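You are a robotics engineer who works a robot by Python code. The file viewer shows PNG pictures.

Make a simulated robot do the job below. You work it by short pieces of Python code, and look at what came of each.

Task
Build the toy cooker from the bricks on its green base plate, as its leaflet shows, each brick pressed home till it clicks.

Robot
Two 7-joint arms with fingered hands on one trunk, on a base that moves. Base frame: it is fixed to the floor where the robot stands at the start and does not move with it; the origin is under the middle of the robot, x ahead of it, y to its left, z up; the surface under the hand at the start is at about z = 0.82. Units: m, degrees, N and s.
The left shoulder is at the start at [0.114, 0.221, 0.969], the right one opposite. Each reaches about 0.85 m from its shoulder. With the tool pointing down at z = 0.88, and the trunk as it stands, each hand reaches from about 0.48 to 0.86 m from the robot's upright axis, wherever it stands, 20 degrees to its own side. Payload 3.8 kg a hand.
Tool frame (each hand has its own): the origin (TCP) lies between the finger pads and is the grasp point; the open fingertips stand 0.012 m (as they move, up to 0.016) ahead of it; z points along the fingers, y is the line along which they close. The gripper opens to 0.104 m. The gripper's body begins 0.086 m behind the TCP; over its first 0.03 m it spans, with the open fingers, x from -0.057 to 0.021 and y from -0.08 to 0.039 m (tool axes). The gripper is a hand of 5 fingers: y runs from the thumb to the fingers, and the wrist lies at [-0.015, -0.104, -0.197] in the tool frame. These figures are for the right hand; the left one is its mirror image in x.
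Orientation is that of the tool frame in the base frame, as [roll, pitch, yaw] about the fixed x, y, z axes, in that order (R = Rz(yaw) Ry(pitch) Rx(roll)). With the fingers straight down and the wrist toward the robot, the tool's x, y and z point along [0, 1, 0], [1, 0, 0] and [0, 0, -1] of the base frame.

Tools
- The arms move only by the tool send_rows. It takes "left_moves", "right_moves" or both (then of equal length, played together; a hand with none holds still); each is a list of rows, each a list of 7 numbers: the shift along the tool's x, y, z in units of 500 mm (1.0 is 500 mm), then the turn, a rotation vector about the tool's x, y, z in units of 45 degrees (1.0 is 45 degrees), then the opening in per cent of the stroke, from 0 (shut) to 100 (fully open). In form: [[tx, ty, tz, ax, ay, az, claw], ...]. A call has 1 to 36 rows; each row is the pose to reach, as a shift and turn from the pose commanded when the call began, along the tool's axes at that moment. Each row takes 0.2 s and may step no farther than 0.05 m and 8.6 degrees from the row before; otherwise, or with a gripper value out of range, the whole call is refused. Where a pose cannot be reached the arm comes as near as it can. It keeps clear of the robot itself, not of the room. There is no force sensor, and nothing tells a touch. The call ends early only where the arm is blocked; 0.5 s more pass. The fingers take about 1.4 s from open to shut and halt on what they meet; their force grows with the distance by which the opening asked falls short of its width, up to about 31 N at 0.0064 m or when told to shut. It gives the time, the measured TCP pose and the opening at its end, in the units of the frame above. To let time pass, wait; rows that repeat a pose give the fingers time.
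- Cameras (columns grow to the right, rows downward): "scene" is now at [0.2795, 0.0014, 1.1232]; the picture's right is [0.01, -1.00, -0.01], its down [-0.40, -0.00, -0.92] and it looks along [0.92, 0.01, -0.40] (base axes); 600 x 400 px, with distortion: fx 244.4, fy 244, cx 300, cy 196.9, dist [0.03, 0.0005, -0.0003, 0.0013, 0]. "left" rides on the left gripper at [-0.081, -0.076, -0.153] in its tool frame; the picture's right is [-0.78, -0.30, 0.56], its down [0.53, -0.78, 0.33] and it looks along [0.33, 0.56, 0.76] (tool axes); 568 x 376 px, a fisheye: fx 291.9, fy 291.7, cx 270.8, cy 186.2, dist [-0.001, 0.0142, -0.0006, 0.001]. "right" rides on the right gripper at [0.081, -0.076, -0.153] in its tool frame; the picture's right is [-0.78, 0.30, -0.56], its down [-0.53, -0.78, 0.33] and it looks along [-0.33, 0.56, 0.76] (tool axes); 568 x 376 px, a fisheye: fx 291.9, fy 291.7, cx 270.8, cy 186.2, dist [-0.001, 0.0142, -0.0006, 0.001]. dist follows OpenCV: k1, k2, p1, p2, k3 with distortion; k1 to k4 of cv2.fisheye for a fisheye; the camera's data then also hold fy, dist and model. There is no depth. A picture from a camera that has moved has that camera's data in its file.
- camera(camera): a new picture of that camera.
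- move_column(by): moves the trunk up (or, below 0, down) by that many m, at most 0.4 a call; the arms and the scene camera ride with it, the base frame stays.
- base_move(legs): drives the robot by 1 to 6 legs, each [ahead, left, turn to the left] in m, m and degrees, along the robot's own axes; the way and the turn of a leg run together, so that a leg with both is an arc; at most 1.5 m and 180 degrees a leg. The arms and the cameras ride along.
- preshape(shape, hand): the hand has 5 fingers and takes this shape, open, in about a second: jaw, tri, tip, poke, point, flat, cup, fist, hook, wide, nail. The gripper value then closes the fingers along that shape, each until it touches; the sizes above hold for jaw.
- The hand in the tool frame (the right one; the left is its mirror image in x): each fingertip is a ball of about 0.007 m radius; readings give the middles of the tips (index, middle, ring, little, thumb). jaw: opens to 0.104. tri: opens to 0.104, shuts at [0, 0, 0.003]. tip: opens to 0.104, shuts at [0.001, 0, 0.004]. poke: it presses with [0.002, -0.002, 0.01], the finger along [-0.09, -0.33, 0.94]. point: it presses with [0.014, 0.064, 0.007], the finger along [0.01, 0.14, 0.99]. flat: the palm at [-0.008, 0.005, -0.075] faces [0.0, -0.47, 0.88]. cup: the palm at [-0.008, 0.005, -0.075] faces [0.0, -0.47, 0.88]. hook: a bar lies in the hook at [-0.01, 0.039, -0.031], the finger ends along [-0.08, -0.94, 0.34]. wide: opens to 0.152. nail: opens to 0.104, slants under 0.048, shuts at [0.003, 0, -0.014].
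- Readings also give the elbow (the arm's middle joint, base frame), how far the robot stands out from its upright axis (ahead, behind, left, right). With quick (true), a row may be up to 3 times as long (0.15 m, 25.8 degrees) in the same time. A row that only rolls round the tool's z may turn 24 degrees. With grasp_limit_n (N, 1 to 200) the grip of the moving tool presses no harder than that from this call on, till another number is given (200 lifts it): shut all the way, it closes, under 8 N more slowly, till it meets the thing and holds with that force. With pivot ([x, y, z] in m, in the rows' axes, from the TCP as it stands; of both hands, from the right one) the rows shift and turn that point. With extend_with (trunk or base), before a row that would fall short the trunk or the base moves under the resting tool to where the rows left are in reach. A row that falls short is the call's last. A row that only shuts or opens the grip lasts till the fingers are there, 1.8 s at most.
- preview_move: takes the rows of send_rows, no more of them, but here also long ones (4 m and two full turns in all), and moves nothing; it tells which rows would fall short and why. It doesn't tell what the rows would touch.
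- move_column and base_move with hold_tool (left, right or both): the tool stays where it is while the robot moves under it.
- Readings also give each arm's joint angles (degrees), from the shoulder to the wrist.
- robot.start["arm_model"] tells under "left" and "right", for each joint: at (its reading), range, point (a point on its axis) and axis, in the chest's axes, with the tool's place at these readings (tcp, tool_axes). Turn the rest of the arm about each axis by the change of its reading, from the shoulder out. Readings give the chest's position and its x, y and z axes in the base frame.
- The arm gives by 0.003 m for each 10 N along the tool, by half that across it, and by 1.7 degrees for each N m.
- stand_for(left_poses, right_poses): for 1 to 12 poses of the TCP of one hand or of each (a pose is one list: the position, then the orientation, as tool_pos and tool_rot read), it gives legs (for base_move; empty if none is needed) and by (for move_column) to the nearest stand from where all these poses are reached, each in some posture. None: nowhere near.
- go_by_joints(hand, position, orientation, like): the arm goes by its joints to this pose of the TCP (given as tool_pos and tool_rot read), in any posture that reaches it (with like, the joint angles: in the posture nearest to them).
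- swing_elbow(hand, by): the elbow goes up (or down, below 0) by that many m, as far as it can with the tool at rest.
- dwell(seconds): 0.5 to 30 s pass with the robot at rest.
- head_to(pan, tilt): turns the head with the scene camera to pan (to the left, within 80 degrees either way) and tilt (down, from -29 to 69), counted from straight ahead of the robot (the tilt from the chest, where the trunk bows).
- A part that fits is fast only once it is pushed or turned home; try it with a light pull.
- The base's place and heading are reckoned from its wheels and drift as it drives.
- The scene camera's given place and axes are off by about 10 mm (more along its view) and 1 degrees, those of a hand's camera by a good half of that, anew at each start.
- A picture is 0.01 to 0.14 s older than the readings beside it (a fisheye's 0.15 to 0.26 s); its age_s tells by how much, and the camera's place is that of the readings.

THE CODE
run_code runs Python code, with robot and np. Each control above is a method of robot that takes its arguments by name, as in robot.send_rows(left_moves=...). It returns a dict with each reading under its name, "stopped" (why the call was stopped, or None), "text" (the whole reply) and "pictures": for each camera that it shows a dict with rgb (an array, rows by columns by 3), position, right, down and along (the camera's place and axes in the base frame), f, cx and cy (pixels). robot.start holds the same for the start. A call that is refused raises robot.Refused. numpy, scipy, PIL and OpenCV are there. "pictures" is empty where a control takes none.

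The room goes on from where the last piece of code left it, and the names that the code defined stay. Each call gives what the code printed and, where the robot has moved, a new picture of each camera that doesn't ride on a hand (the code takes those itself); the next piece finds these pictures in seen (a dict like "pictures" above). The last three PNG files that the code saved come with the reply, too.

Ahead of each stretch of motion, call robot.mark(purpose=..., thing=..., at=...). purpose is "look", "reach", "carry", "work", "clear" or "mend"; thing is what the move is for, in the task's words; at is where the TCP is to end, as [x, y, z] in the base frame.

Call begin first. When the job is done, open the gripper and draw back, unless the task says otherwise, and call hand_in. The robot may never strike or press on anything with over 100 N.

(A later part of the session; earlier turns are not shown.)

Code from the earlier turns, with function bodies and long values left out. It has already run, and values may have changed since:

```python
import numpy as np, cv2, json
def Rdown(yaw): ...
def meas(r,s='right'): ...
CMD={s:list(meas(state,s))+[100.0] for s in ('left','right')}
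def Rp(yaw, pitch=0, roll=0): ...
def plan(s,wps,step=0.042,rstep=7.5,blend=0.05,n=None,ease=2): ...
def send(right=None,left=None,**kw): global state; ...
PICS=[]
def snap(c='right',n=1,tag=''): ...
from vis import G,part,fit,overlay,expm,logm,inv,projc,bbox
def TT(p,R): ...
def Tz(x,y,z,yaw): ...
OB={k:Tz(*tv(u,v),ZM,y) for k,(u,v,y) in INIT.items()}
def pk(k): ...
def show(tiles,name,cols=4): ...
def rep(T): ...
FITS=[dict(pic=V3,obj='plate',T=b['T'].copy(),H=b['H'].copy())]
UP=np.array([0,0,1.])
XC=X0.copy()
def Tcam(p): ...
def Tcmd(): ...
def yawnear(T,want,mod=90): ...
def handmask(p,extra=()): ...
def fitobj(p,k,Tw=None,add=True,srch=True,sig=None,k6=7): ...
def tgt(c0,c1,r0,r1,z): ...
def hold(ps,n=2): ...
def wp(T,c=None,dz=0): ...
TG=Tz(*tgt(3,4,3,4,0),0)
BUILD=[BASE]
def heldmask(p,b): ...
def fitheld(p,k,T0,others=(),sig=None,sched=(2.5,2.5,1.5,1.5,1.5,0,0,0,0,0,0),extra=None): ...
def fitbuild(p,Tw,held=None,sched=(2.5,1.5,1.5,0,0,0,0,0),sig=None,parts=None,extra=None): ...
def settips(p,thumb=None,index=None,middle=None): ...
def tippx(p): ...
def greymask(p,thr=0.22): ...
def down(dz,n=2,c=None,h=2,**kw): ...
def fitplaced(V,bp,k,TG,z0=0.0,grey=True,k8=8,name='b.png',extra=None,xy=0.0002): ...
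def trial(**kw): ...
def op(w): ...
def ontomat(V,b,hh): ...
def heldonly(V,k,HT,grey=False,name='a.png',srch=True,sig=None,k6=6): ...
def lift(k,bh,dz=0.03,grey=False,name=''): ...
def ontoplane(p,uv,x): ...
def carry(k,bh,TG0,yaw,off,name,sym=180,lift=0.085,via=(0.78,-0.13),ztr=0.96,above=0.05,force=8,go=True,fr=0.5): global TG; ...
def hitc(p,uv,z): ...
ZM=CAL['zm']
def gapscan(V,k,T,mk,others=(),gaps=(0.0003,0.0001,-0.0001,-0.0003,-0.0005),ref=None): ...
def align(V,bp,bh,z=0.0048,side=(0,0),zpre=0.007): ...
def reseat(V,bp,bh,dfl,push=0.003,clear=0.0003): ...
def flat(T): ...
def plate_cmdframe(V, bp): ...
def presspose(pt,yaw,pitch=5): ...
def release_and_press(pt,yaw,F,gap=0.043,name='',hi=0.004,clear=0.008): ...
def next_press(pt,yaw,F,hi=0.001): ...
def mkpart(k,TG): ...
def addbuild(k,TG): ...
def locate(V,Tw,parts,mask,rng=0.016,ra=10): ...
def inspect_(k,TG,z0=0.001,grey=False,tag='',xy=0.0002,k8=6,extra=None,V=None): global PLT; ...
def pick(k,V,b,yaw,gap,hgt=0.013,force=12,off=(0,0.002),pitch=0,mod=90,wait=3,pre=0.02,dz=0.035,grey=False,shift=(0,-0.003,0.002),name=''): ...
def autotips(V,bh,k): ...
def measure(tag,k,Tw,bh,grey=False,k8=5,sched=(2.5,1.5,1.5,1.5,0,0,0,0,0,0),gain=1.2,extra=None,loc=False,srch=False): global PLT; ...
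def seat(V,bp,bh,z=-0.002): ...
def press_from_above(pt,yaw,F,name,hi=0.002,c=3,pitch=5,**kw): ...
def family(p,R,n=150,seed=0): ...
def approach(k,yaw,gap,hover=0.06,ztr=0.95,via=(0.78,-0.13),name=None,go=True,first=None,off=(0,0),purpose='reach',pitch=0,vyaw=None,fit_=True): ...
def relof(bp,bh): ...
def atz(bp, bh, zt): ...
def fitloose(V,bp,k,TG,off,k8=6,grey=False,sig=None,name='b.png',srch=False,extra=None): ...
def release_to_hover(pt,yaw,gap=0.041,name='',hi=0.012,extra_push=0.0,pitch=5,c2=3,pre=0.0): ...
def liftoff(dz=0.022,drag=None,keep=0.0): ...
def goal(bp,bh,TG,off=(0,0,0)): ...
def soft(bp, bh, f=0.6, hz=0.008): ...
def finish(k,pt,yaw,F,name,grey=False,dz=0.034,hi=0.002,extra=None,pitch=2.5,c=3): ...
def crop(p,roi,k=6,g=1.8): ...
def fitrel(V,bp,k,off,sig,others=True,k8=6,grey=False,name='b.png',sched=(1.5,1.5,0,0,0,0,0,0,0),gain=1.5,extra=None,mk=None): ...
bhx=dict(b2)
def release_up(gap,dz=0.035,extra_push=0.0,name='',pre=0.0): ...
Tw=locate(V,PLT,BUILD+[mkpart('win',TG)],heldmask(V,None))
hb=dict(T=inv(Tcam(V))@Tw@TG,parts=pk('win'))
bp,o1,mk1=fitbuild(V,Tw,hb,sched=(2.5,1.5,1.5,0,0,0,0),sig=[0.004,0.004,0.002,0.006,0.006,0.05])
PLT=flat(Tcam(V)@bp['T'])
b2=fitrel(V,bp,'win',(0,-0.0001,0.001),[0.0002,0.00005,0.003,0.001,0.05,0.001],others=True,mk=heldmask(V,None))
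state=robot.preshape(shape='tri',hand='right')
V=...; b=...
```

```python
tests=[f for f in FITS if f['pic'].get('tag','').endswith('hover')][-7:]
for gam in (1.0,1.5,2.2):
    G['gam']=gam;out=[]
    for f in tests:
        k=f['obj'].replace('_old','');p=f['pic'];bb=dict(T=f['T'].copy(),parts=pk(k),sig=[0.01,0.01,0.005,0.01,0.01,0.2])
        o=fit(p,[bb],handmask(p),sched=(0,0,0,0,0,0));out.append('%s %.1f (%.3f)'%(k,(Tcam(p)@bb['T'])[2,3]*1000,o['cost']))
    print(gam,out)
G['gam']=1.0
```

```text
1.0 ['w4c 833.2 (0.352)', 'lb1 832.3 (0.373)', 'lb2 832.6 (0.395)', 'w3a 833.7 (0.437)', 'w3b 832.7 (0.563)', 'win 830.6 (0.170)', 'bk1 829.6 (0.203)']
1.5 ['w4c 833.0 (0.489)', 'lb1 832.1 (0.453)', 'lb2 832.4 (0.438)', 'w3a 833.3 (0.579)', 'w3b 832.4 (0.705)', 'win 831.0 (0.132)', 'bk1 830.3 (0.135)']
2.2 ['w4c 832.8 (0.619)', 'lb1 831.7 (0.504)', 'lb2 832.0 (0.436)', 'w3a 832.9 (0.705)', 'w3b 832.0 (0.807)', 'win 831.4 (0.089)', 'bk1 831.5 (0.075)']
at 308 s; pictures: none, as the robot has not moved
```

```python
print([(q['col'],q.get('nx'),q.get('ny')) for q in BUILD])
nb=len(BUILD)
def remeasure(tag,k,TGk,n,Tw,gam,z=0.003):
    global TG
    G['gam']=gam;Vv=[p for p in PICS if p['tag']==tag][-1];keep=TG;TG=TGk
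    Tw=locate(Vv,Tw,BUILD[:n]+[mkpart(k,TGk)],heldmask(Vv,None),rng=0.006,ra=3)
    hb=dict(T=inv(Tcam(Vv))@Tw@TT([0,0,z],np.eye(3))@TGk,parts=pk(k))
    import io,contextlib
    with contextlib.redirect_stdout(io.StringIO()):
        bp_,_,_=fitbuild(Vv,Tw,hb,sched=(2.5,1.5,1.5,0,0,0,0,0),parts=BUILD[:n])
        bh_,_,_=fitheld(Vv,k,bp_['T']@TT([0,0,z],np.eye(3))@TGk,[bp_],sched=(1.5,1.5,0,0,0,0,0,0))
    print(gam,tag,rep(relof(bp_,bh_)),'build',rep(Tcam(Vv)@bp_['T']));TG=keep
cases=[('lb1 seat','lb1',Tz(*tgt(5,6,2,4,3),90),nb-5,Tz(0.7666,-0.4675,0.8277,-76.2)),
('lb2 seat3','lb2',Tz(*tgt(1,2,2,4,3),90),nb-4,Tz(0.7702,-0.4859,0.8277,-81.8)),
('lb2 seat4','lb2',Tz(*tgt(1,2,2,4,3),90),nb-4,Tz(0.7716,-0.485,0.8277,-81.8)),
('w3a seat','w3a',Tz(*tgt(5,6,2,4,6),90),nb-3,Tz(0.7646,-0.4701,0.8277,-80.5)),
('w3b seat','w3b',Tz(*tgt(1,2,2,4,6),90),nb-2,Tz(0.7667,-0.4739,0.8277,-80.5))]
for c_ in cases:
    for gam in (1.6,2.2): remeasure(*c_,gam)
```

```text
[('green', 8, 6), ('orange', 2, 2), ('white', 2, 4), ('white', 2, 4), ('lb', 2, 3), ('lb', 2, 3), ('white', 2, 3), ('white', 2, 3), ('black', 4, 1)]
1.6 lb1 seat [ 1.1 -0.6  2.1] [-0.16  0.18 -0.39] build [ 766.5 -467.5  827.5] [ -0.39  -0.11 -76.2 ]
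2.2 lb1 seat [ 1.1 -0.8  2. ] [-0.36  0.56 -0.49] build [ 766.4 -467.6  827.3] [ -0.42  -0.15 -76.2 ]
1.6 lb2 seat3 [ 0.5 -1.   2.4] [-1.35 -2.83  0.31] build [ 770.2 -486.   826.5] [  0.03  -0.15 -81.8 ]
2.2 lb2 seat3 [ 0.3 -1.4  2. ] [-2.05 -2.36  0.22] build [ 770.1 -486.1  826.5] [  0.08   0.08 -81.81]
1.6 lb2 seat4 [ 0.9 -0.6  2.1] [-0.63  0.59 -0.45] build [ 771.6 -485.1  827.6] [ -0.05  -0.09 -81.83]
2.2 lb2 seat4 [ 0.8 -0.6  1.6] [-0.48  0.63 -0.36] build [ 771.6 -485.2  827.5] [  0.03   0.12 -81.85]
1.6 w3a seat [ 1.  -0.4  2.1] [-0.11 -0.05 -0.23] build [ 764.5 -470.2  827.2] [ -0.15  -0.15 -80.51]
2.2 w3a seat [ 1.2 -0.5  1.9] [-0.44  0.03 -0.23] build [ 764.4 -470.3  827. ] [ -0.11  -0.22 -80.52]
1.6 w3b seat [ 0.4 -0.5  2.1] [-0.15  0.36 -0.35] build [ 766.5 -474.1  828.1] [ -0.06   0.3  -80.56]
2.2 w3b seat [ 0.5 -0.6  1.9] [-0.3   0.7  -0.43] build [ 766.5 -474.3  828.1] [ -0.08   0.1  -80.51]
at 308 s; pictures: none, as the robot has not moved
```

```python
G['gam']=2.2
BT=np.array([-0.00055,0.00085,0])
def goal(bp,bh,TG,off=(0,0,0)):
    bias=(XC@bp['T'])[:3,:3].T@BT;bias[2]=0
    return Tcmd()@XC@bp['T']@TT(np.array(off)+bias,np.eye(3))@TG@inv(bh['T'])@inv(XC)
b,t=fitobj(V,'bk1',Tcam(V)@b['T'],add=False,srch=False)
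Vl,bh=pick('bk1',V,b,18,0.043,hgt=0.0128,force=8,off=(0,0.0015),pitch=3,grey=False,mod=90,name='black 2x3 plate',shift=(0,0,-0.001))
```

```text
bk1 world [716.1 227.6 831.4] [ -0.04   0.62 107.47] tool [-0.1 -5.8 49.3] [-177.04   -0.58    0.24] cost 0.075 step 0.01
grasp at [0.718  0.229  0.8444] 17.6
right t 311.0 pos [0.7182 0.2273 0.8458] err mm [ 0.2 -1.7  1.4] rot err [-0.03 -0.22  0.04] w 0.0246 elbow [0.6528, -0.1345, 1.1293] q [108.0, 20.7, -108.1, 97.4, 52.8, -74.3, 96.7]
[[0.0092, 0.0158, 0.0039], [-0.0082, 0.0179, 0.004], [0.0006, -0.0192, 0.0027]]
right t 312.9 pos [0.7189 0.2286 0.879 ] err mm [ 0.9 -0.4 -0.4] rot err [-0.07 -0.13  0.14] w 0.0001 elbow [0.6525, -0.143, 1.1393] q [110.3, 21.7, -105.2, 98.3, 55.8, -76.8, 94.1]
[[0.0088, 0.0042, 0.0054], [-0.0093, 0.0052, 0.0046], [-0.0001, -0.007, 0.0031]]
held bk1 tool [ 2.9 -8.1 16.1] [-170.58    0.83   -1.92] cost 0.251 sd [ 0.43  0.48  0.7  16.38 20.29 10.93] step [ 0.14  0.06  0.03  9.41 -8.83  4.16]
at 313 s; pictures: scene, a.png
```

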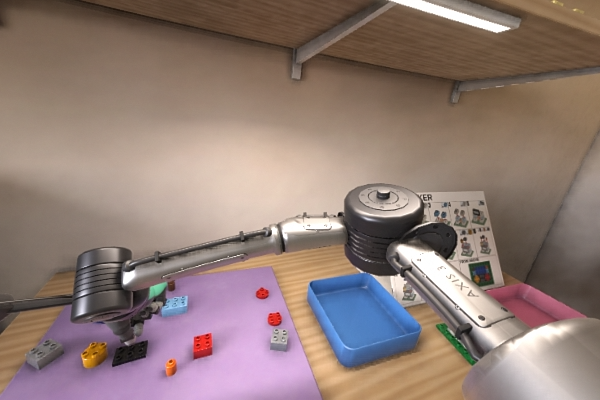

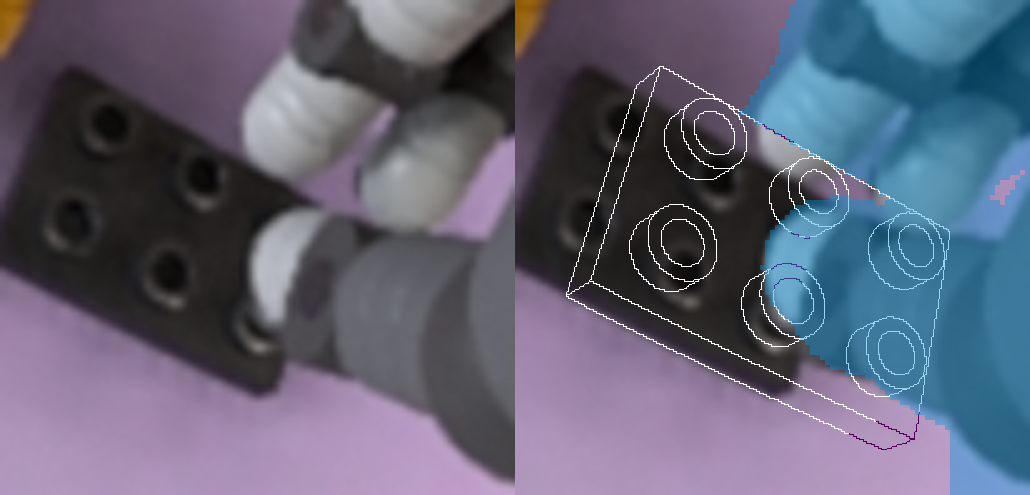

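```python
Tw0=Tcam(V)@b['T']
V=snap(n=3,tag='bk1 again');b,t=fitobj(V,'bk1',Tw0,add=False);show([t],'a.png',1)
```

```text
bk1 world [718.2 232.  838.5] [  0.35   0.97 111.87] tool [ 3.6 -0.7 39.7] [-176.66   -0.61   -4.21] cost 0.160 step 0.19
at 313 s; pictures: a.png
```

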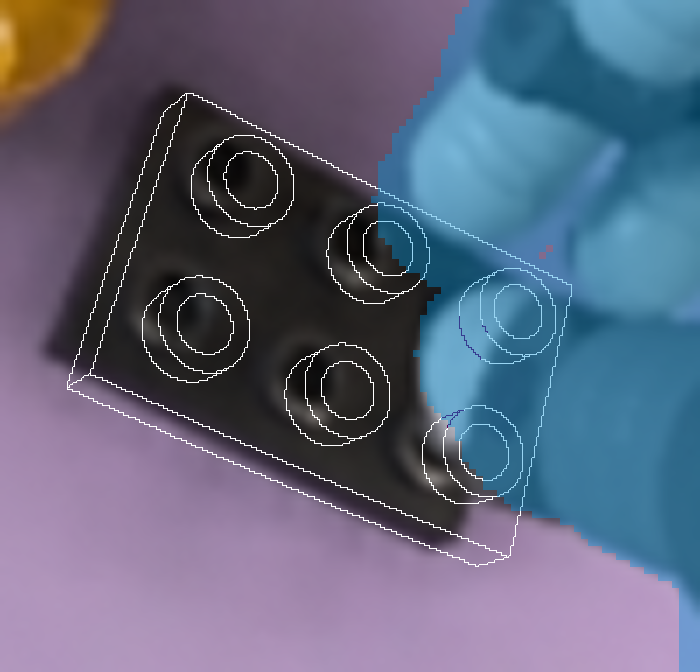

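```python
best=None
for dx,dy in ((0,0),(0.003,0),(0.003,0.003),(0,0.003),(-0.003,0.003),(0.006,0.003)):
    bb=dict(T=inv(Tcam(V))@Tz(dx,dy,0,0)@Tw0,parts=pk('bk1'),sig=[0.01,0.01,0.001,0.005,0.005,0.2]);mk=handmask(V)
    o=fit(V,[bb],mk,sched=(2.5,2.5,2.5,1.5,1.5,0,0,0,0,0));print(rep(Tcam(V)@bb['T']),round(o['cost'],3))
    if best is None or o['cost']<best[0]:best=(o['cost'],bb,o)
b=best[1];show(list(overlay(V,[b],best[2]['roi'],6,mk,1.5)),'a.png')
```

```text
[716.9 232.6 836.1] [ -0.3    0.65 108.53] 0.125
[718.2 230.9 834.2] [ -0.2   0.6 108.7] 0.129
[718.1 233.7 832.1] [ -0.28   0.48 108.92] 0.082
[717.9 233.7 832.5] [ -0.38   0.43 108.85] 0.08
[715.1 231.5 832.4] [ -0.11   0.61 108.83] 0.181
[720.7 234.2 831.3] [ -0.12   0.72 108.98] 0.071
at 313 s; pictures: a.png
```

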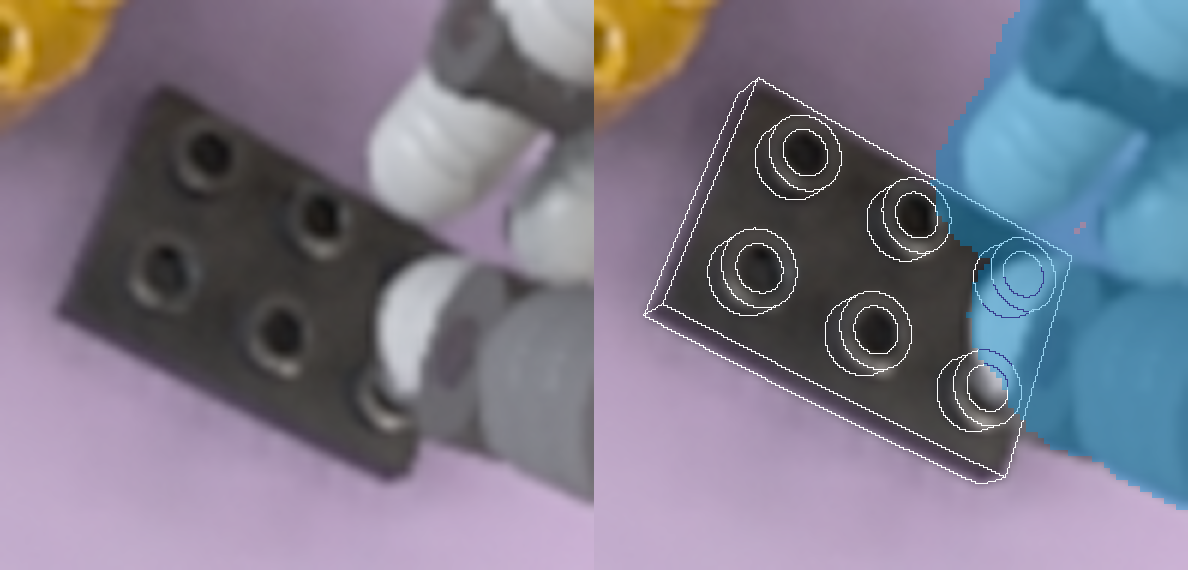

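```python
T=ontomat(V,b,G['hp']);y=yawnear(T,18,90);R=Rp(y,3);pg=T[:3,3]+0.012*UP+Rdown(y)@np.r_[0,0.0008,0];print(pg,y);c=op(0.04)
robot.mark(purpose='mend',thing='grip the black 2x3 plate anew',at=[float(x) for x in pg])
p0=CMD['right'][0]
ps=[((p0+pg)/2*[1,1,0]+UP*p0[2],R,20),(np.r_[pg[:2],p0[2]-0.002],R,c)]+[(pg+UP*z,R,c) for z in (0.027,0.018,0.009,0.003,0)]
r=send(hold(ps));print(r['right_fingertips'])
V1=snap(n=3,tag='bk1 down');b1,t=fitobj(V1,'bk1',T,add=False,srch=False)
r=send([(pg,R,0)]*3,grasp_limit_n=3);print(r['right_fingertips'])
V2=snap(n=3,tag='bk1 closed');bh=heldonly(V2,'bk1',b1['T'],srch=False)
```

```text
[0.7221 0.2351 0.8436] 18.841856740063378
right t 314.9 pos [0.7223 0.2355 0.8462] err mm [0.2 0.4 2.6] rot err [0.06 0.13 0.06] w 0.04 elbow [0.6532, -0.1318, 1.1266] q [107.4, 20.0, -107.6, 95.5, 52.9, -73.3, 94.8]
[[0.0092, 0.0276, 0.004], [-0.009, 0.0277, 0.0045], [-0.025, -0.0072, -0.0545], [-0.0369, -0.0077, -0.0613], [-0.0001, -0.0277, 0.0034]]
bk1 world [720.  235.3 834.3] [ -0.05   0.28 108.5 ] tool [ 1.2 -1.7 11.1] [-177.24   -0.2     0.19] cost 0.026 step 0.12
right t 316.4 pos [0.7225 0.2356 0.8464] err mm [0.4 0.5 2.8] rot err [ 0.03 -0.09 -0.14] w 0.023 elbow [0.6506, -0.1318, 1.123] q [107.4, 20.1, -107.6, 95.6, 52.7, -73.3, 95.0]
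[[0.0086, 0.0155, 0.0047], [-0.0081, 0.0174, 0.0039], [-0.0247, -0.0064, -0.0589], [-0.0362, -0.0087, -0.0649], [0.0001, -0.0237, 0.0027]]
held bk1 tool [ 4.  -4.8  6.4] [-178.56    2.05   -3.99] cost 0.085 sd [ 0.84  0.79  1.37 29.47 22.82  8.43] step [  0.29   0.18   0.58 -10.3   -6.13   1.06]
at 316 s; pictures: scene, a.png
```

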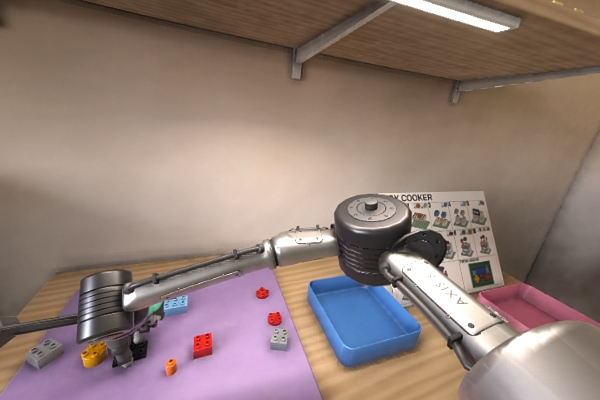

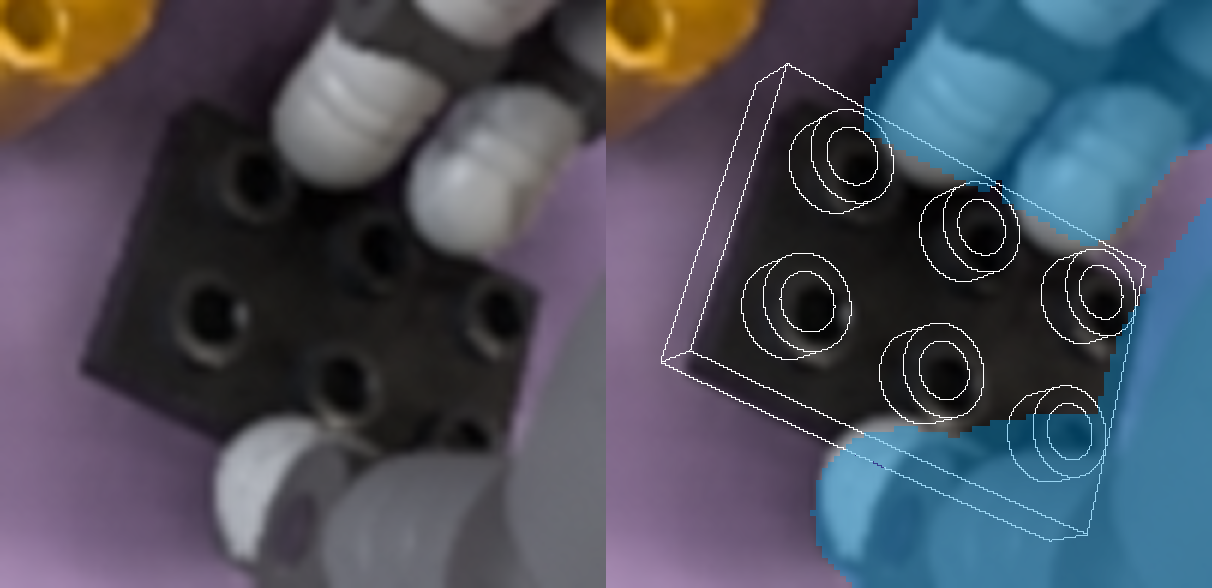

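```python
def thinmask(V):
    m=heldmask(V,None).astype(np.uint8);t=tippx(V)
    for i,r_ in ((0,15),(1,15),(4,16)):
        if V['tips'][i][2]>-0.02: cv2.circle(m,(int(round(t[i][0])),int(round(t[i][1]))),r_,1,-1)
    return m>0
def fitthin(V,k,T0,others=(),sig=None,name='a.png',starts=((0,0,0),),extra=None,gain=1.6,k6=6,sched=(2.5,1.5,1.5,0,0,0,0,0,0,0)):
    mk=thinmask(V);best=None
    if extra is not None: mk=mk|extra
    for s in starts:
        bb=dict(T=inv(XC)@TT(s,np.eye(3))@XC@T0,parts=pk(k),sig=sig or [0.004,0.004,0.002,0.04,0.04,0.1])
        o=fit(V,[bb]+[dict(x,free=False) for x in others],mk,sched=sched,margin=6)
        if len(starts)>1:print('  ',rep(XC@bb['T']),round(o['cost'],3))
        if best is None or o['cost']<best[1]['cost']:best=(bb,o)
    bb,o=best;print('held',k,'tool',rep(XC@bb['T']),'cost %.3f'%o['cost'],'sd',np.round(np.sqrt(np.diag(bb['C']))*1000,2),'step',np.round(bb['step']*1000,2))
    if name: show(list(overlay(V,list(others)+[bb],o['roi'],min(k6,880//(o['roi'][2]-o['roi'][0])),mk,gain)),name)
    return bb
bh=fitthin(V2,'bk1',b1['T'],starts=((0,-0.003,0),(0,-0.002,0.002),(-0.002,-0.003,0)))
```

```text
[ 1.7 -4.5 10.1] [-176.69   -0.37   -1.05] 0.023
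   [ 1.2 -3.9 11.3] [-177.21   -0.85   -1.11] 0.023
   [-1.2 -3.1 12.9] [-178.09   -0.2    -1.64] 0.013
held bk1 tool [-1.2 -3.1 12.9] [-178.09   -0.2    -1.64] cost 0.013 sd [ 0.62  0.71  1.26 25.05 24.53 11.63] step [ 0.   -0.    0.01 -0.54 -0.15  0.13]
at 316 s; pictures: a.png
```

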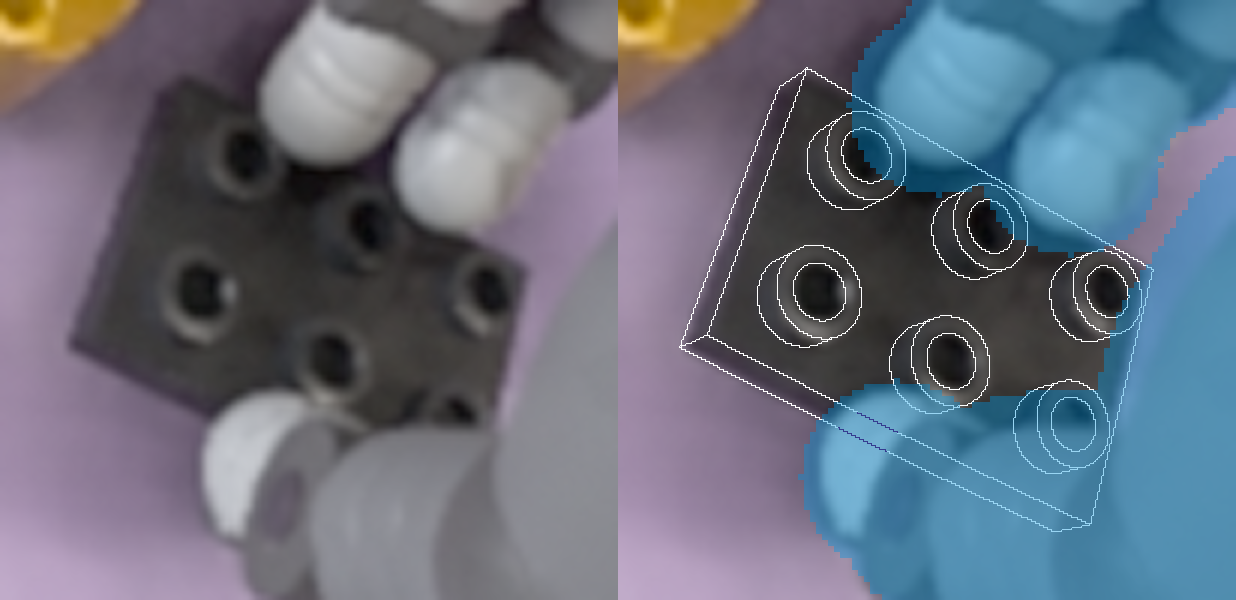

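```python
robot.mark(purpose='carry',thing='black 2x3 plate',at=[float(x) for x in (PLT@np.r_[tgt(4,6,1,2,9)+[0,0,0.012],1])[:3]])
r=send(hold([(pg+UP*z,R,0) for z in (0.002,0.004,0.007,0.012,0.017)]));print(r['right_fingertips'])
V3=snap(n=3,tag='bk1 lifted');bh3=fitthin(V3,'bk1',bh['T'],starts=((0,0,0),(0,0.002,0),(0,0,0.012)))
```

```text
right t 318.3 pos [0.7226 0.2336 0.86  ] err mm [ 0.5 -1.5 -0.6] rot err [-0.06 -0.13 -0.14] w 0.0002 elbow [0.6514, -0.1349, 1.1348] q [109.7, 20.4, -107.3, 96.4, 55.0, -74.0, 94.2]
[[0.0088, 0.0038, 0.0039], [-0.0089, 0.0053, 0.004], [-0.025, -0.0068, -0.0552], [-0.0369, -0.0082, -0.062], [0.0005, -0.0101, 0.0029]]
   [-0.2 -5.8 14.1] [179.46  -2.96  -2.51] 0.104
   [-2.2 -6.1 13.4] [-178.55   -4.1    -2.33] 0.1
   [ 1.1 -3.7 21.4] [179.64  -4.18  -2.4 ] 0.075
held bk1 tool [ 1.1 -3.7 21.4] [179.64  -4.18  -2.4 ] cost 0.075 sd [ 0.56  0.41  1.38 18.58 24.65  7.71] step [-0.02 -0.03 -0.08 -3.8   0.28  0.08]
at 318 s; pictures: scene, a.png
```

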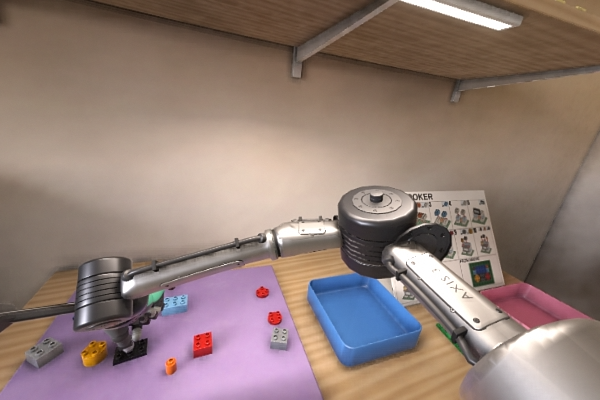

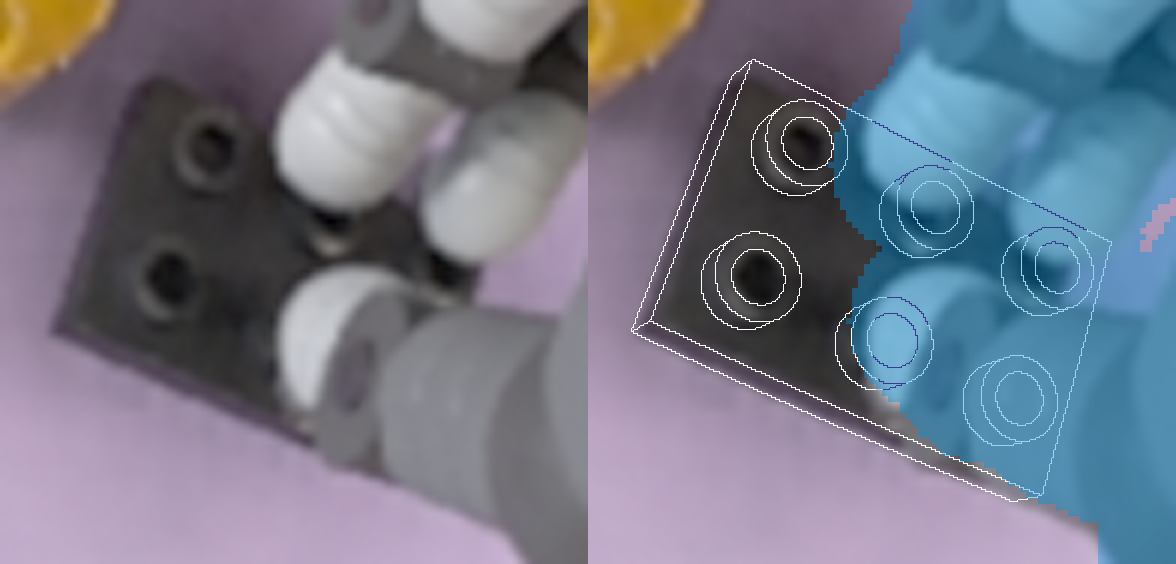

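```python
robot.mark(purpose='mend',thing='grip the black 2x3 plate with the nails',at=[float(x) for x in pg])
R0=Rdown(y)
r=send([(pg+UP*0.024,Rp(y,1.5),15),(pg+UP*0.032,R0,35)])
state=robot.preshape(shape='nail',hand='right');CMD['right'][2]=100.0;print(state['right_fingertips'],state['right_width'])
V=snap(n=3,tag='bk1 nail open')
Tw0=T
best=None
for dx,dy in ((0,0),(-0.003,0),(-0.003,-0.003),(0,-0.003),(-0.003,0.003),(0.003,0.0)):
    bb=dict(T=inv(Tcam(V))@Tz(dx,dy,0,0)@Tw0,parts=pk('bk1'),sig=[0.01,0.01,0.002,0.005,0.005,0.2]);mk=handmask(V)
    o=fit(V,[bb],mk,sched=(2.5,2.5,2.5,1.5,1.5,0,0,0,0,0));print(rep(Tcam(V)@bb['T']),round(o['cost'],3))
    if best is None or o['cost']<best[0]:best=(o['cost'],bb,o)
b=best[1];show([cv2.resize(V['rgb'],None,fx=1.6,fy=1.6),overlay(V,[b],best[2]['roi'],6,mk,1.5)[1]],'a.png',2)
```

```text
right t 319.2 pos [0.7223 0.2348 0.8765] err mm [ 0.2 -0.3  0.9] rot err [ 0.13 -0.06 -0.14] w 0.029 elbow [0.6544, -0.1376, 1.1391] q [110.4, 20.7, -104.9, 94.7, 59.8, -74.7, 90.1]
[[0.0018, 0.0561, 0.0032], [-0.0097, -0.0037, -0.0428], [-0.025, -0.0068, -0.0552], [-0.0369, -0.0082, -0.062], [-0.0001, -0.0581, 0.0028]] 0.096
[721.8 232.8 831.3] [  0.03   0.15 112.81] 0.068
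[716.  235.6 840. ] [ -0.29  -0.32 113.27] 0.08
[716.  235.6 839.9] [ -0.34  -0.27 113.32] 0.075
[721.7 232.9 831.4] [ -0.03   0.2  112.82] 0.067
[721.  233.5 832.7] [  0.35   0.44 112.39] 0.08
[721.9 232.8 831.2] [  0.07   0.08 112.95] 0.064
at 322 s; pictures: scene, a.png
```

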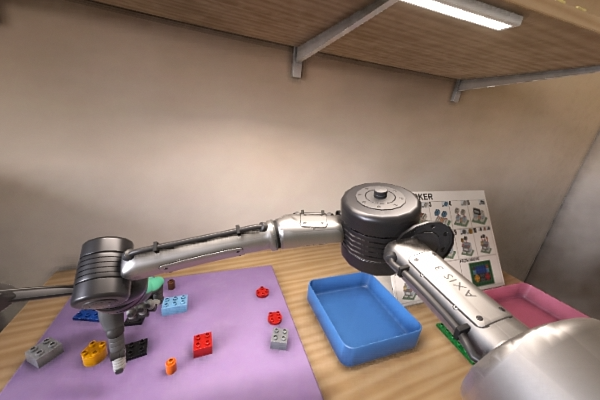

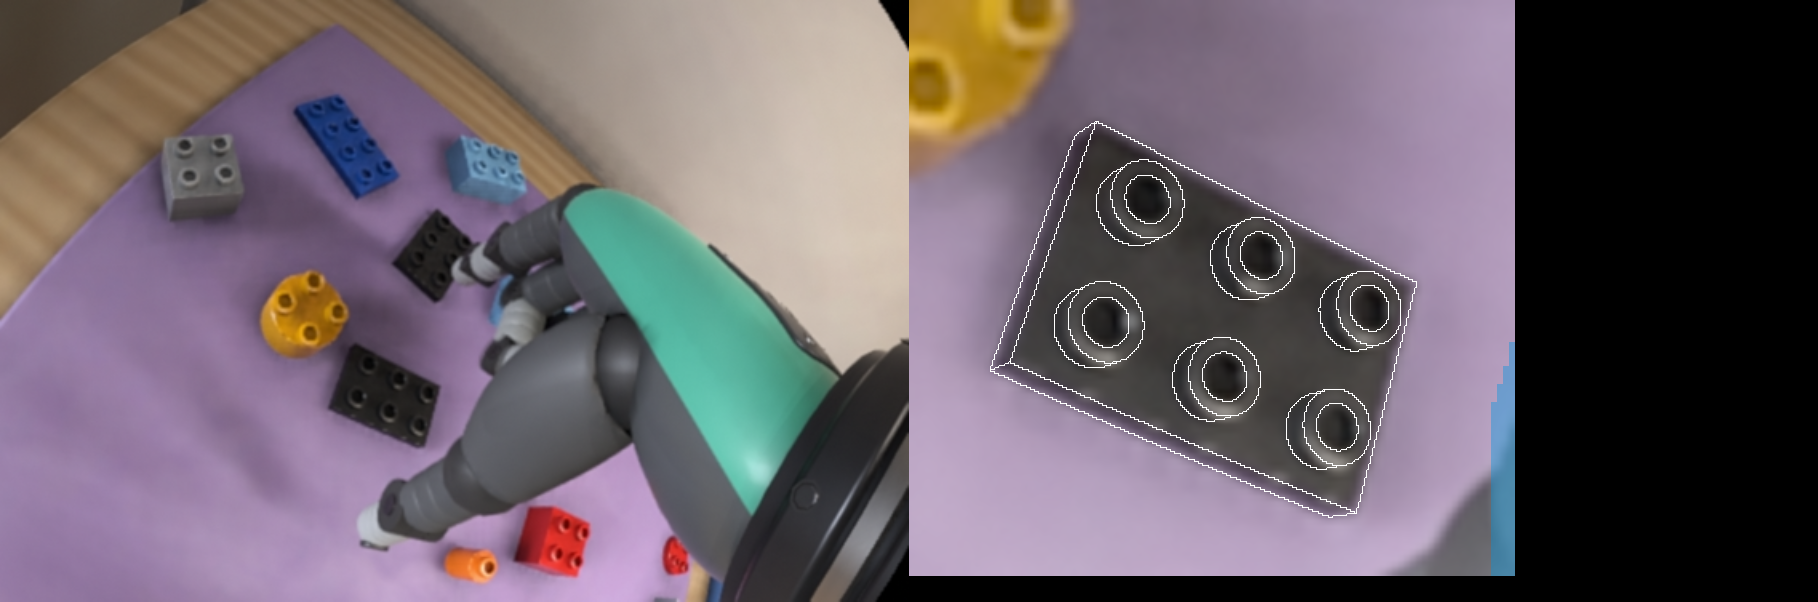

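```python
ZM=0.8325
T=ontomat(V,b,G['hp']);y=yawnear(T,20,90);R=Rdown(y);pg=T[:3,3]+R@np.r_[-0.014,0.0005,0];c=op(0.042);print(pg,y)
robot.mark(purpose='mend',thing='grip the black 2x3 plate with the nails',at=[float(x) for x in pg+0.008*UP])
ps=plan('right',[(pg+UP*0.028,R,c)],step=0.01,rstep=2,ease=1)
r=send(hold(ps,3));print(r['right_fingertips'])
V=snap(n=3,tag='bk1 nail hover');show([cv2.resize(V['rgb'][130:330,150:400],None,fx=4,fy=4,interpolation=cv2.INTER_CUBIC)],'a.png',1)
```

```text
[0.7282 0.2213 0.8325] 22.99578646326424
right t 324.2 pos [0.7281 0.2214 0.8608] err mm [-0.1  0.1  0.3] rot err [-0.04  0.09 -0.1 ] w 0.0435 elbow [0.6556, -0.1553, 1.1343] q [109.2, 24.5, -106.1, 97.3, 57.6, -70.7, 86.8]
[[0.0007, 0.0292, -0.0141], [-0.009, -0.0045, -0.0489], [-0.0251, -0.0065, -0.0573], [-0.0362, -0.007, -0.0631], [0.0008, -0.0297, -0.0149]]
at 324 s; pictures: scene, a.png
```

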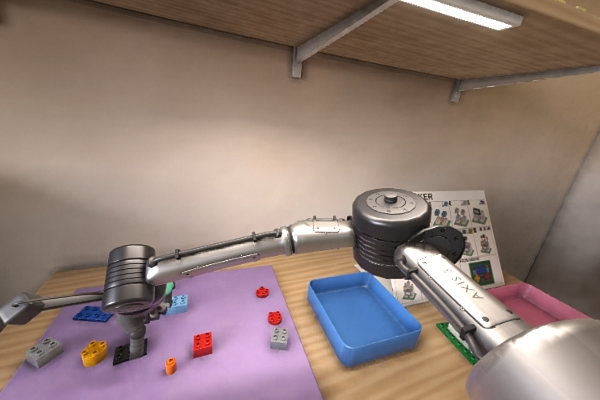

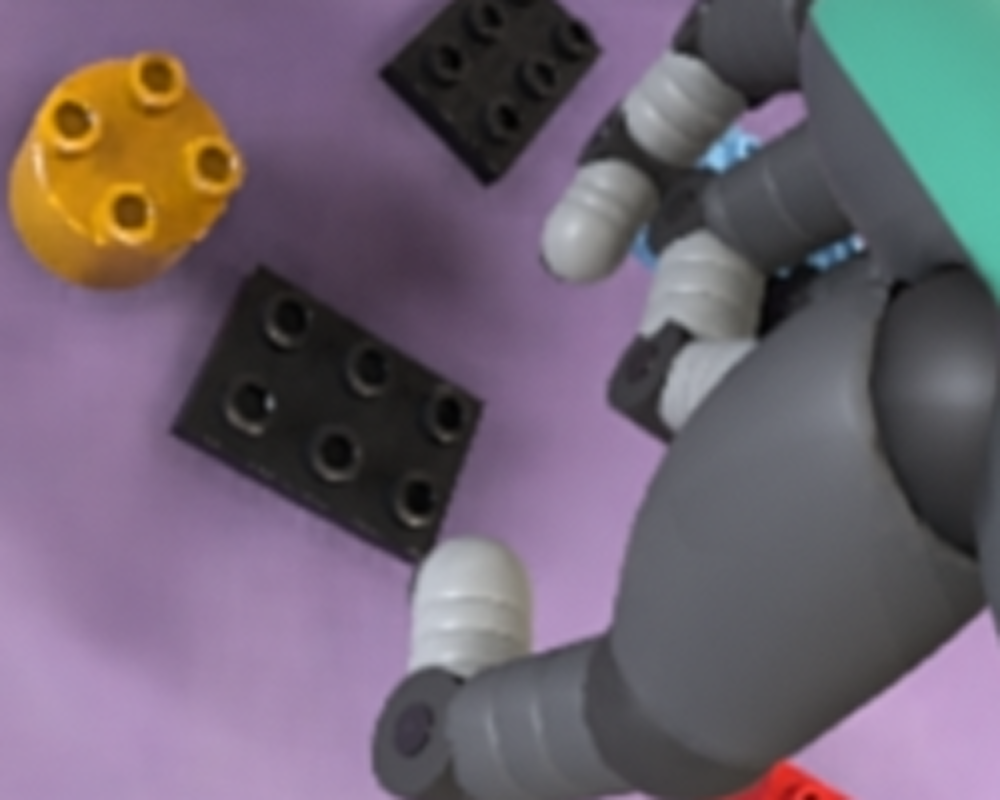

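```python
b,t=fitobj(V,'bk1',T,add=False,srch=False)
T=ontomat(V,b,G['hp']);y=yawnear(T,20,90);R=Rdown(y);pg=T[:3,3]+R@np.r_[-0.014,0.0005,0];pg[2]=0.8275
r=send(hold([(pg+UP*z,R,c) for z in (0.026,0.016,0.008,0.003,0)]));print(r['right_fingertips'])
V1=snap(n=3,tag='bk1 nail down');show([cv2.resize(V1['rgb'][130:330,150:400],None,fx=4,fy=4,interpolation=cv2.INTER_CUBIC)],'a.png',1)
```

```text
bk1 world [722.4 234.  831.3] [ -0.82   0.1  112.9 ] tool [13.7  0.  28.8] [179.09  -0.09   0.01] cost 0.051 step 0.01
right t 325.7 pos [0.7301 0.2221 0.8267] err mm [ 1.8  0.7 -0.8] rot err [-0.04  0.09 -0.09] w 0.0433 elbow [0.655, -0.1487, 1.1182] q [105.8, 23.3, -108.3, 95.5, 54.0, -68.0, 88.8]
[[0.0007, 0.0292, -0.0141], [-0.0101, -0.0037, -0.0466], [-0.0248, -0.0074, -0.0552], [-0.0367, -0.0078, -0.0617], [0.0017, -0.0285, -0.015]]
at 326 s; pictures: scene, a.png
```

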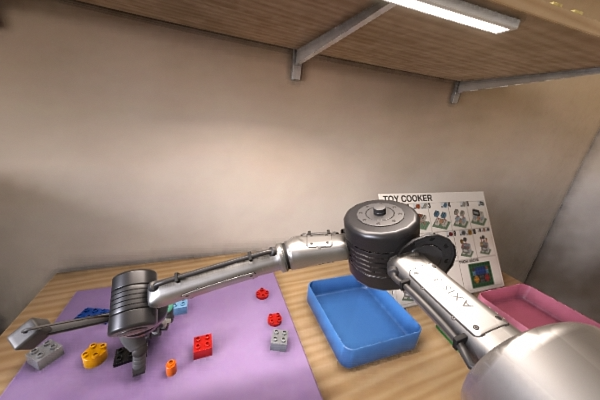

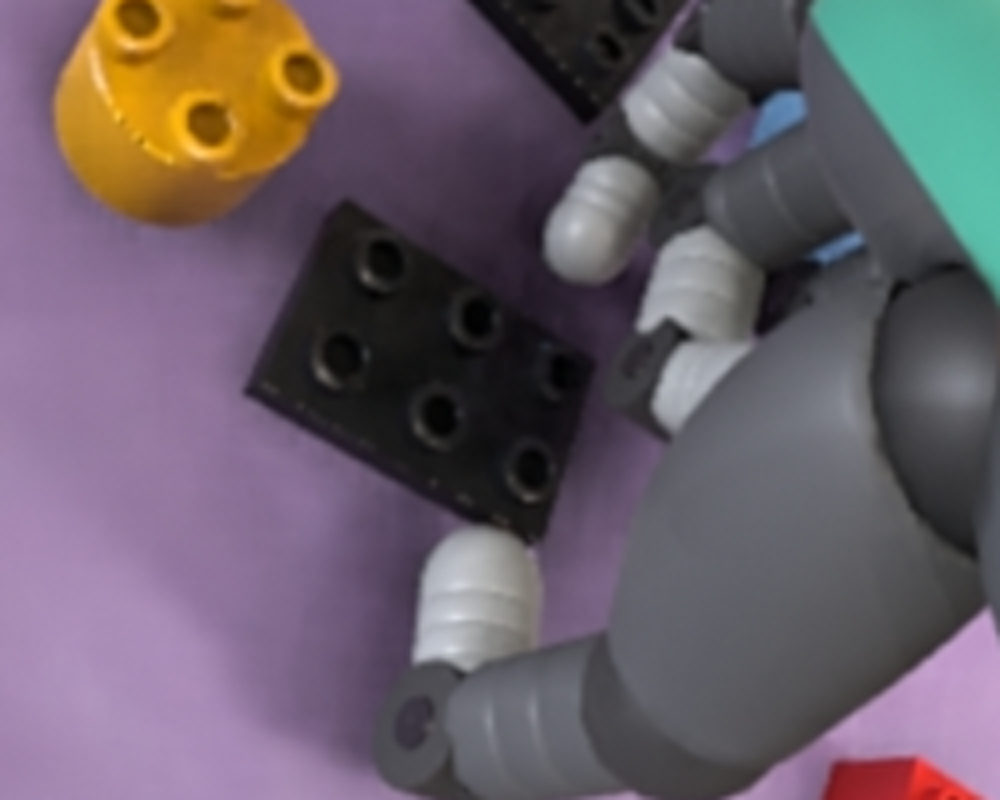

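```python
pg[2]=0.8245
r=send(hold([(pg,R,c)],1));print(r['right_fingertips'])
if meas(r)[0][2]-pg[2]>0.0007:
    r=send([(pg,R,0)]*2,grasp_limit_n=5);print(r['right_fingertips'])
V2=snap(n=3,tag='bk1 nail closed');show([cv2.resize(V2['rgb'][130:330,150:400],None,fx=4,fy=4,interpolation=cv2.INTER_CUBIC)],'a.png',1)
```

```text
right t 326.4 pos [0.7307 0.2223 0.8263] err mm [2.4 0.9 1.8] rot err [ 0.   -0.   -0.09] w 0.0431 elbow [0.6572, -0.1504, 1.1167] q [105.6, 23.3, -108.4, 95.3, 53.7, -67.9, 88.9]
[[0.0007, 0.0292, -0.0141], [-0.0101, -0.0037, -0.0466], [-0.0248, -0.0074, -0.0552], [-0.0367, -0.0078, -0.0617], [0.0017, -0.0285, -0.015]]
right t 328.1 pos [0.7305 0.2221 0.8265] err mm [2.2 0.7 2. ] rot err [ 0.   -0.   -0.09] w 0.0269 elbow [0.6575, -0.1469, 1.1151] q [105.6, 23.3, -108.4, 95.4, 53.8, -67.9, 88.9]
[[0.0015, 0.0198, -0.0142], [-0.0087, -0.0036, -0.0533], [-0.0251, -0.0068, -0.0608], [-0.0358, -0.0079, -0.0673], [0.0021, -0.0222, -0.0151]]
at 328 s; pictures: scene, a.png
```

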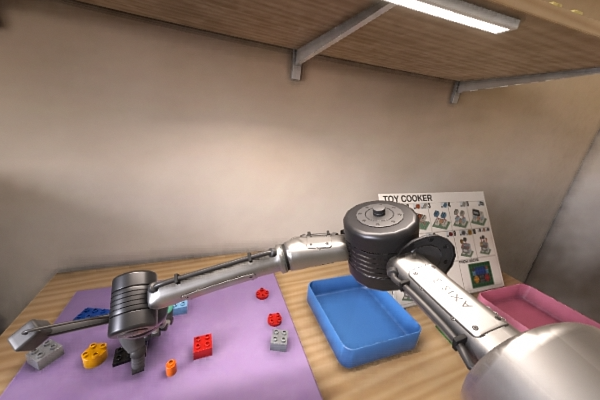

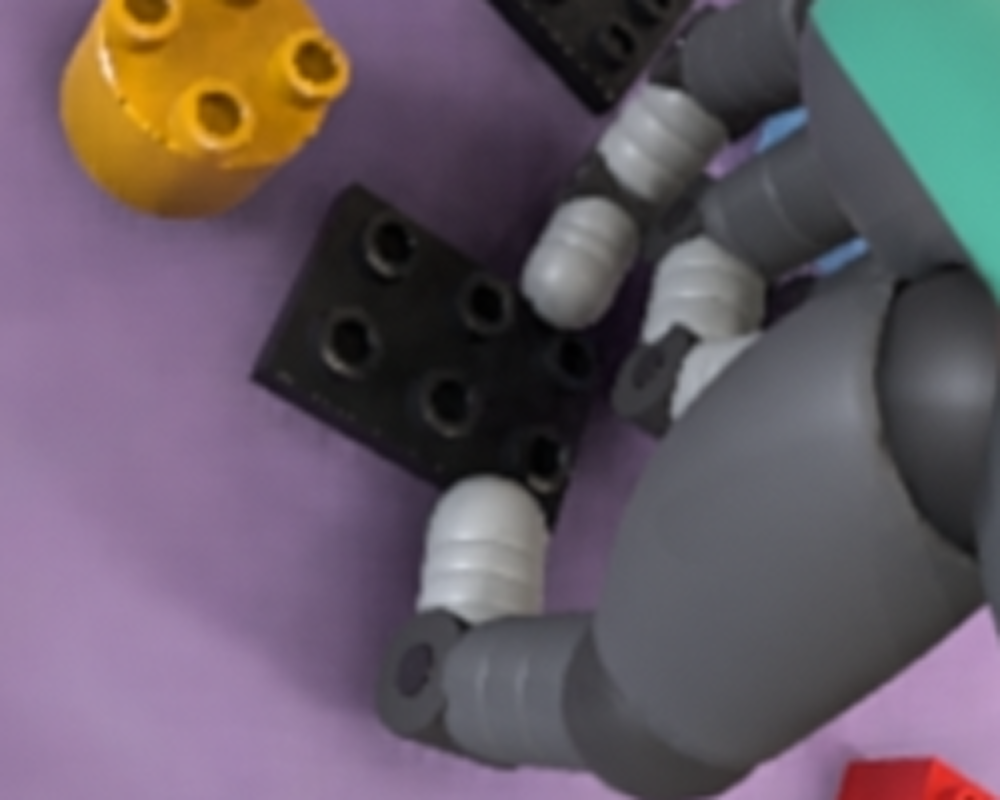

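```python
robot.mark(purpose='carry',thing='black 2x3 plate',at=[float(x) for x in (PLT@np.r_[tgt(1,3,1,2,9)+[0.014,0,-0.006],1])[:3]])
pm=meas(state)[0]
r=send(hold([(pg+UP*z,R,0) for z in (0.004,0.012,0.02,0.028)]));print(r['right_fingertips'])
V3=snap(n=3,tag='bk1 nail lifted');show([cv2.resize(V3['rgb'][130:330,150:400],None,fx=4,fy=4,interpolation=cv2.INTER_CUBIC)],'a.png',1)
```

```text
right t 329.5 pos [0.7294 0.2227 0.8526] err mm [1.1 1.3 0.1] rot err [-0.04  0.09 -0.09] w 0.0256 elbow [0.6585, -0.1517, 1.1265] q [107.6, 24.2, -106.2, 96.7, 56.2, -70.1, 87.1]
[[0.0028, 0.0196, -0.0134], [-0.0088, -0.0028, -0.0571], [-0.025, -0.006, -0.0642], [-0.0369, -0.0054, -0.0693], [0.0021, -0.0222, -0.0151]]
at 330 s; pictures: scene, a.png
```

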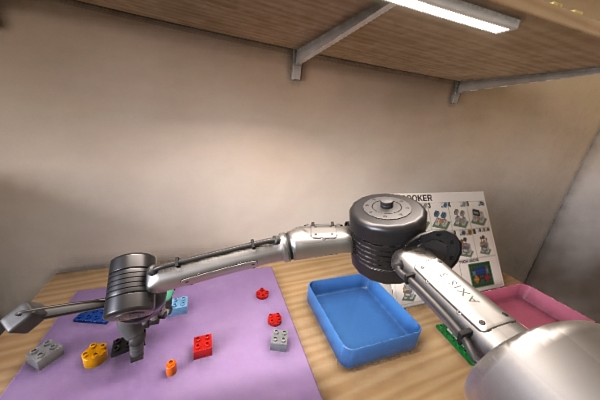

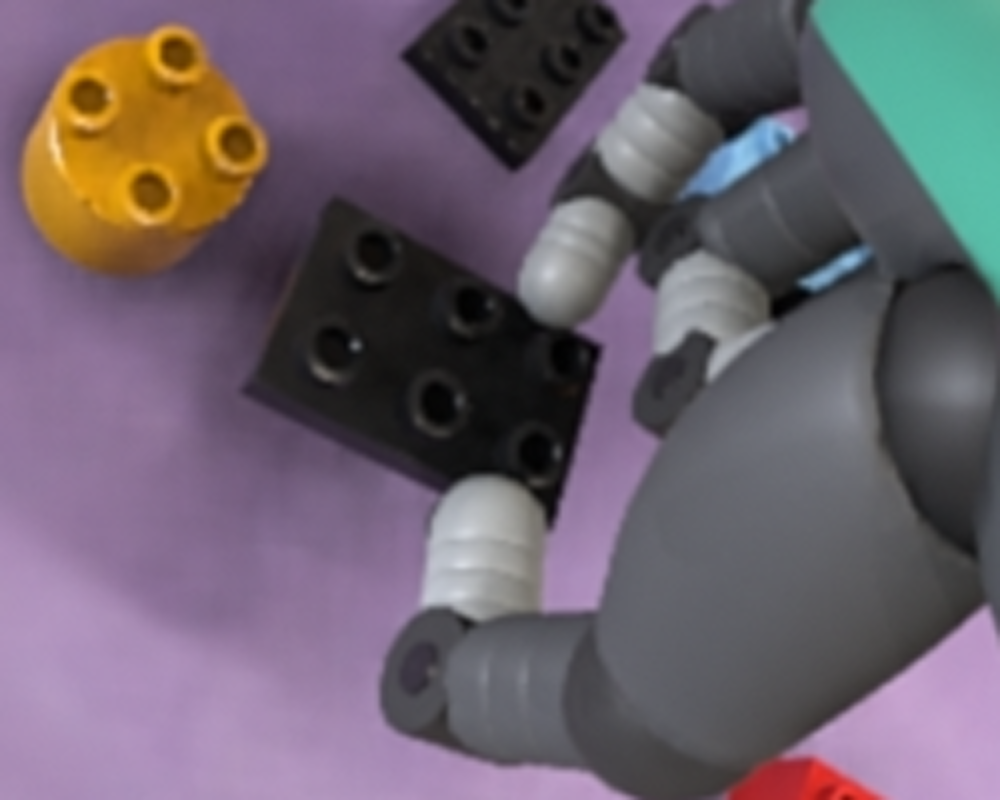

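```python
_heldmask0=heldmask;_handmask0=handmask
def nailmask(p):
    m=np.zeros((376,568),np.uint8);t=projc(p,p['tips']@inv(XC)[:3,:3].T+inv(XC)[:3,3])
    I=lambda a:(int(round(a[0])),int(round(a[1])))
    def cap(a,b,r): cv2.line(m,I(a),I(b),1,int(2*r))
    cv2.fillPoly(m,[np.array([(350,112),(380,112),(450,148),(568,205),(568,376),(445,376),(395,275),(345,322),(318,338),(290,325),(294,280),(303,255),(312,243),(304,232),(308,190),(330,175),(345,160)],np.int32)],1)
    cap(t[0],t[0]+(9,-16),14);cap(t[0]+(9,-16),t[0]+(24,-35),16);cap(t[0]+(24,-35),(350,137),18)
    cap(t[4],t[4]+(0,18),18);cap(t[4]+(-12,34),(300,300),22)
    m[:,:2]=1;m[:2]=1;m[-2:]=1
    return m>0
def isnail(p): return p['tips'][0][2]<-0.008
def heldmask(p,b): return nailmask(p) if isnail(p) else _heldmask0(p,b)
def handmask(p,extra=()): return nailmask(p) if isnail(p) else _handmask0(p,extra)
def thinmask(V):
    if isnail(V): return nailmask(V)
    m=heldmask(V,None).astype(np.uint8);t=tippx(V)
    for i,r_ in ((0,15),(1,15),(4,16)):
        if V['tips'][i][2]>-0.02: cv2.circle(m,(int(round(t[i][0])),int(round(t[i][1]))),r_,1,-1)
    return m>0
print(projc(V3,V3['tips']@inv(XC)[:3,:3].T+inv(XC)[:3,3]))
HT=inv(XC)@inv(TT(pm,R))@T
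bh2=fitthin(V2,'bk1',HT,name=None,starts=((0,0,0),(0.002,0,0)))
bh=fitthin(V3,'bk1',bh2['T'],starts=((0,0,0),(0.002,0,0),(0,-0.002,0)),sig=[0.004,0.004,0.002,0.08,0.08,0.1])
```

```text
[[288.3464 201.489 ]
 [348.4501 223.7338]
 [379.4582 240.9909]
 [401.1483 247.7432]
 [270.4654 263.5028]]
   [14.9 -3.  -8. ] [178.11  -0.32   0.37] 0.024
   [ 16.7  -4.7 -10.5] [-179.42   -1.31    0.99] 0.02
held bk1 tool [ 16.7  -4.7 -10.5] [-179.42   -1.31    0.99] cost 0.020 sd [ 0.32  0.42  0.61 17.55 14.02  6.77] step [ 0.01  0.    0.03 -0.7  -0.6   0.37]
   [ 17.1  -4.4 -10.3] [176.6   -1.16  -3.18] 0.034
   [ 17.   -4.3 -10.2] [176.38  -0.74  -3.41] 0.033
   [ 17.2  -4.5 -10.4] [176.76  -1.35  -3.07] 0.034
held bk1 tool [ 17.   -4.3 -10.2] [176.38  -0.74  -3.41] cost 0.033 sd [0.24 0.19 0.4  6.65 6.27 3.19] step [-0.02 -0.01 -0.02 -0.57 -0.7   0.57]
at 330 s; pictures: a.png
```

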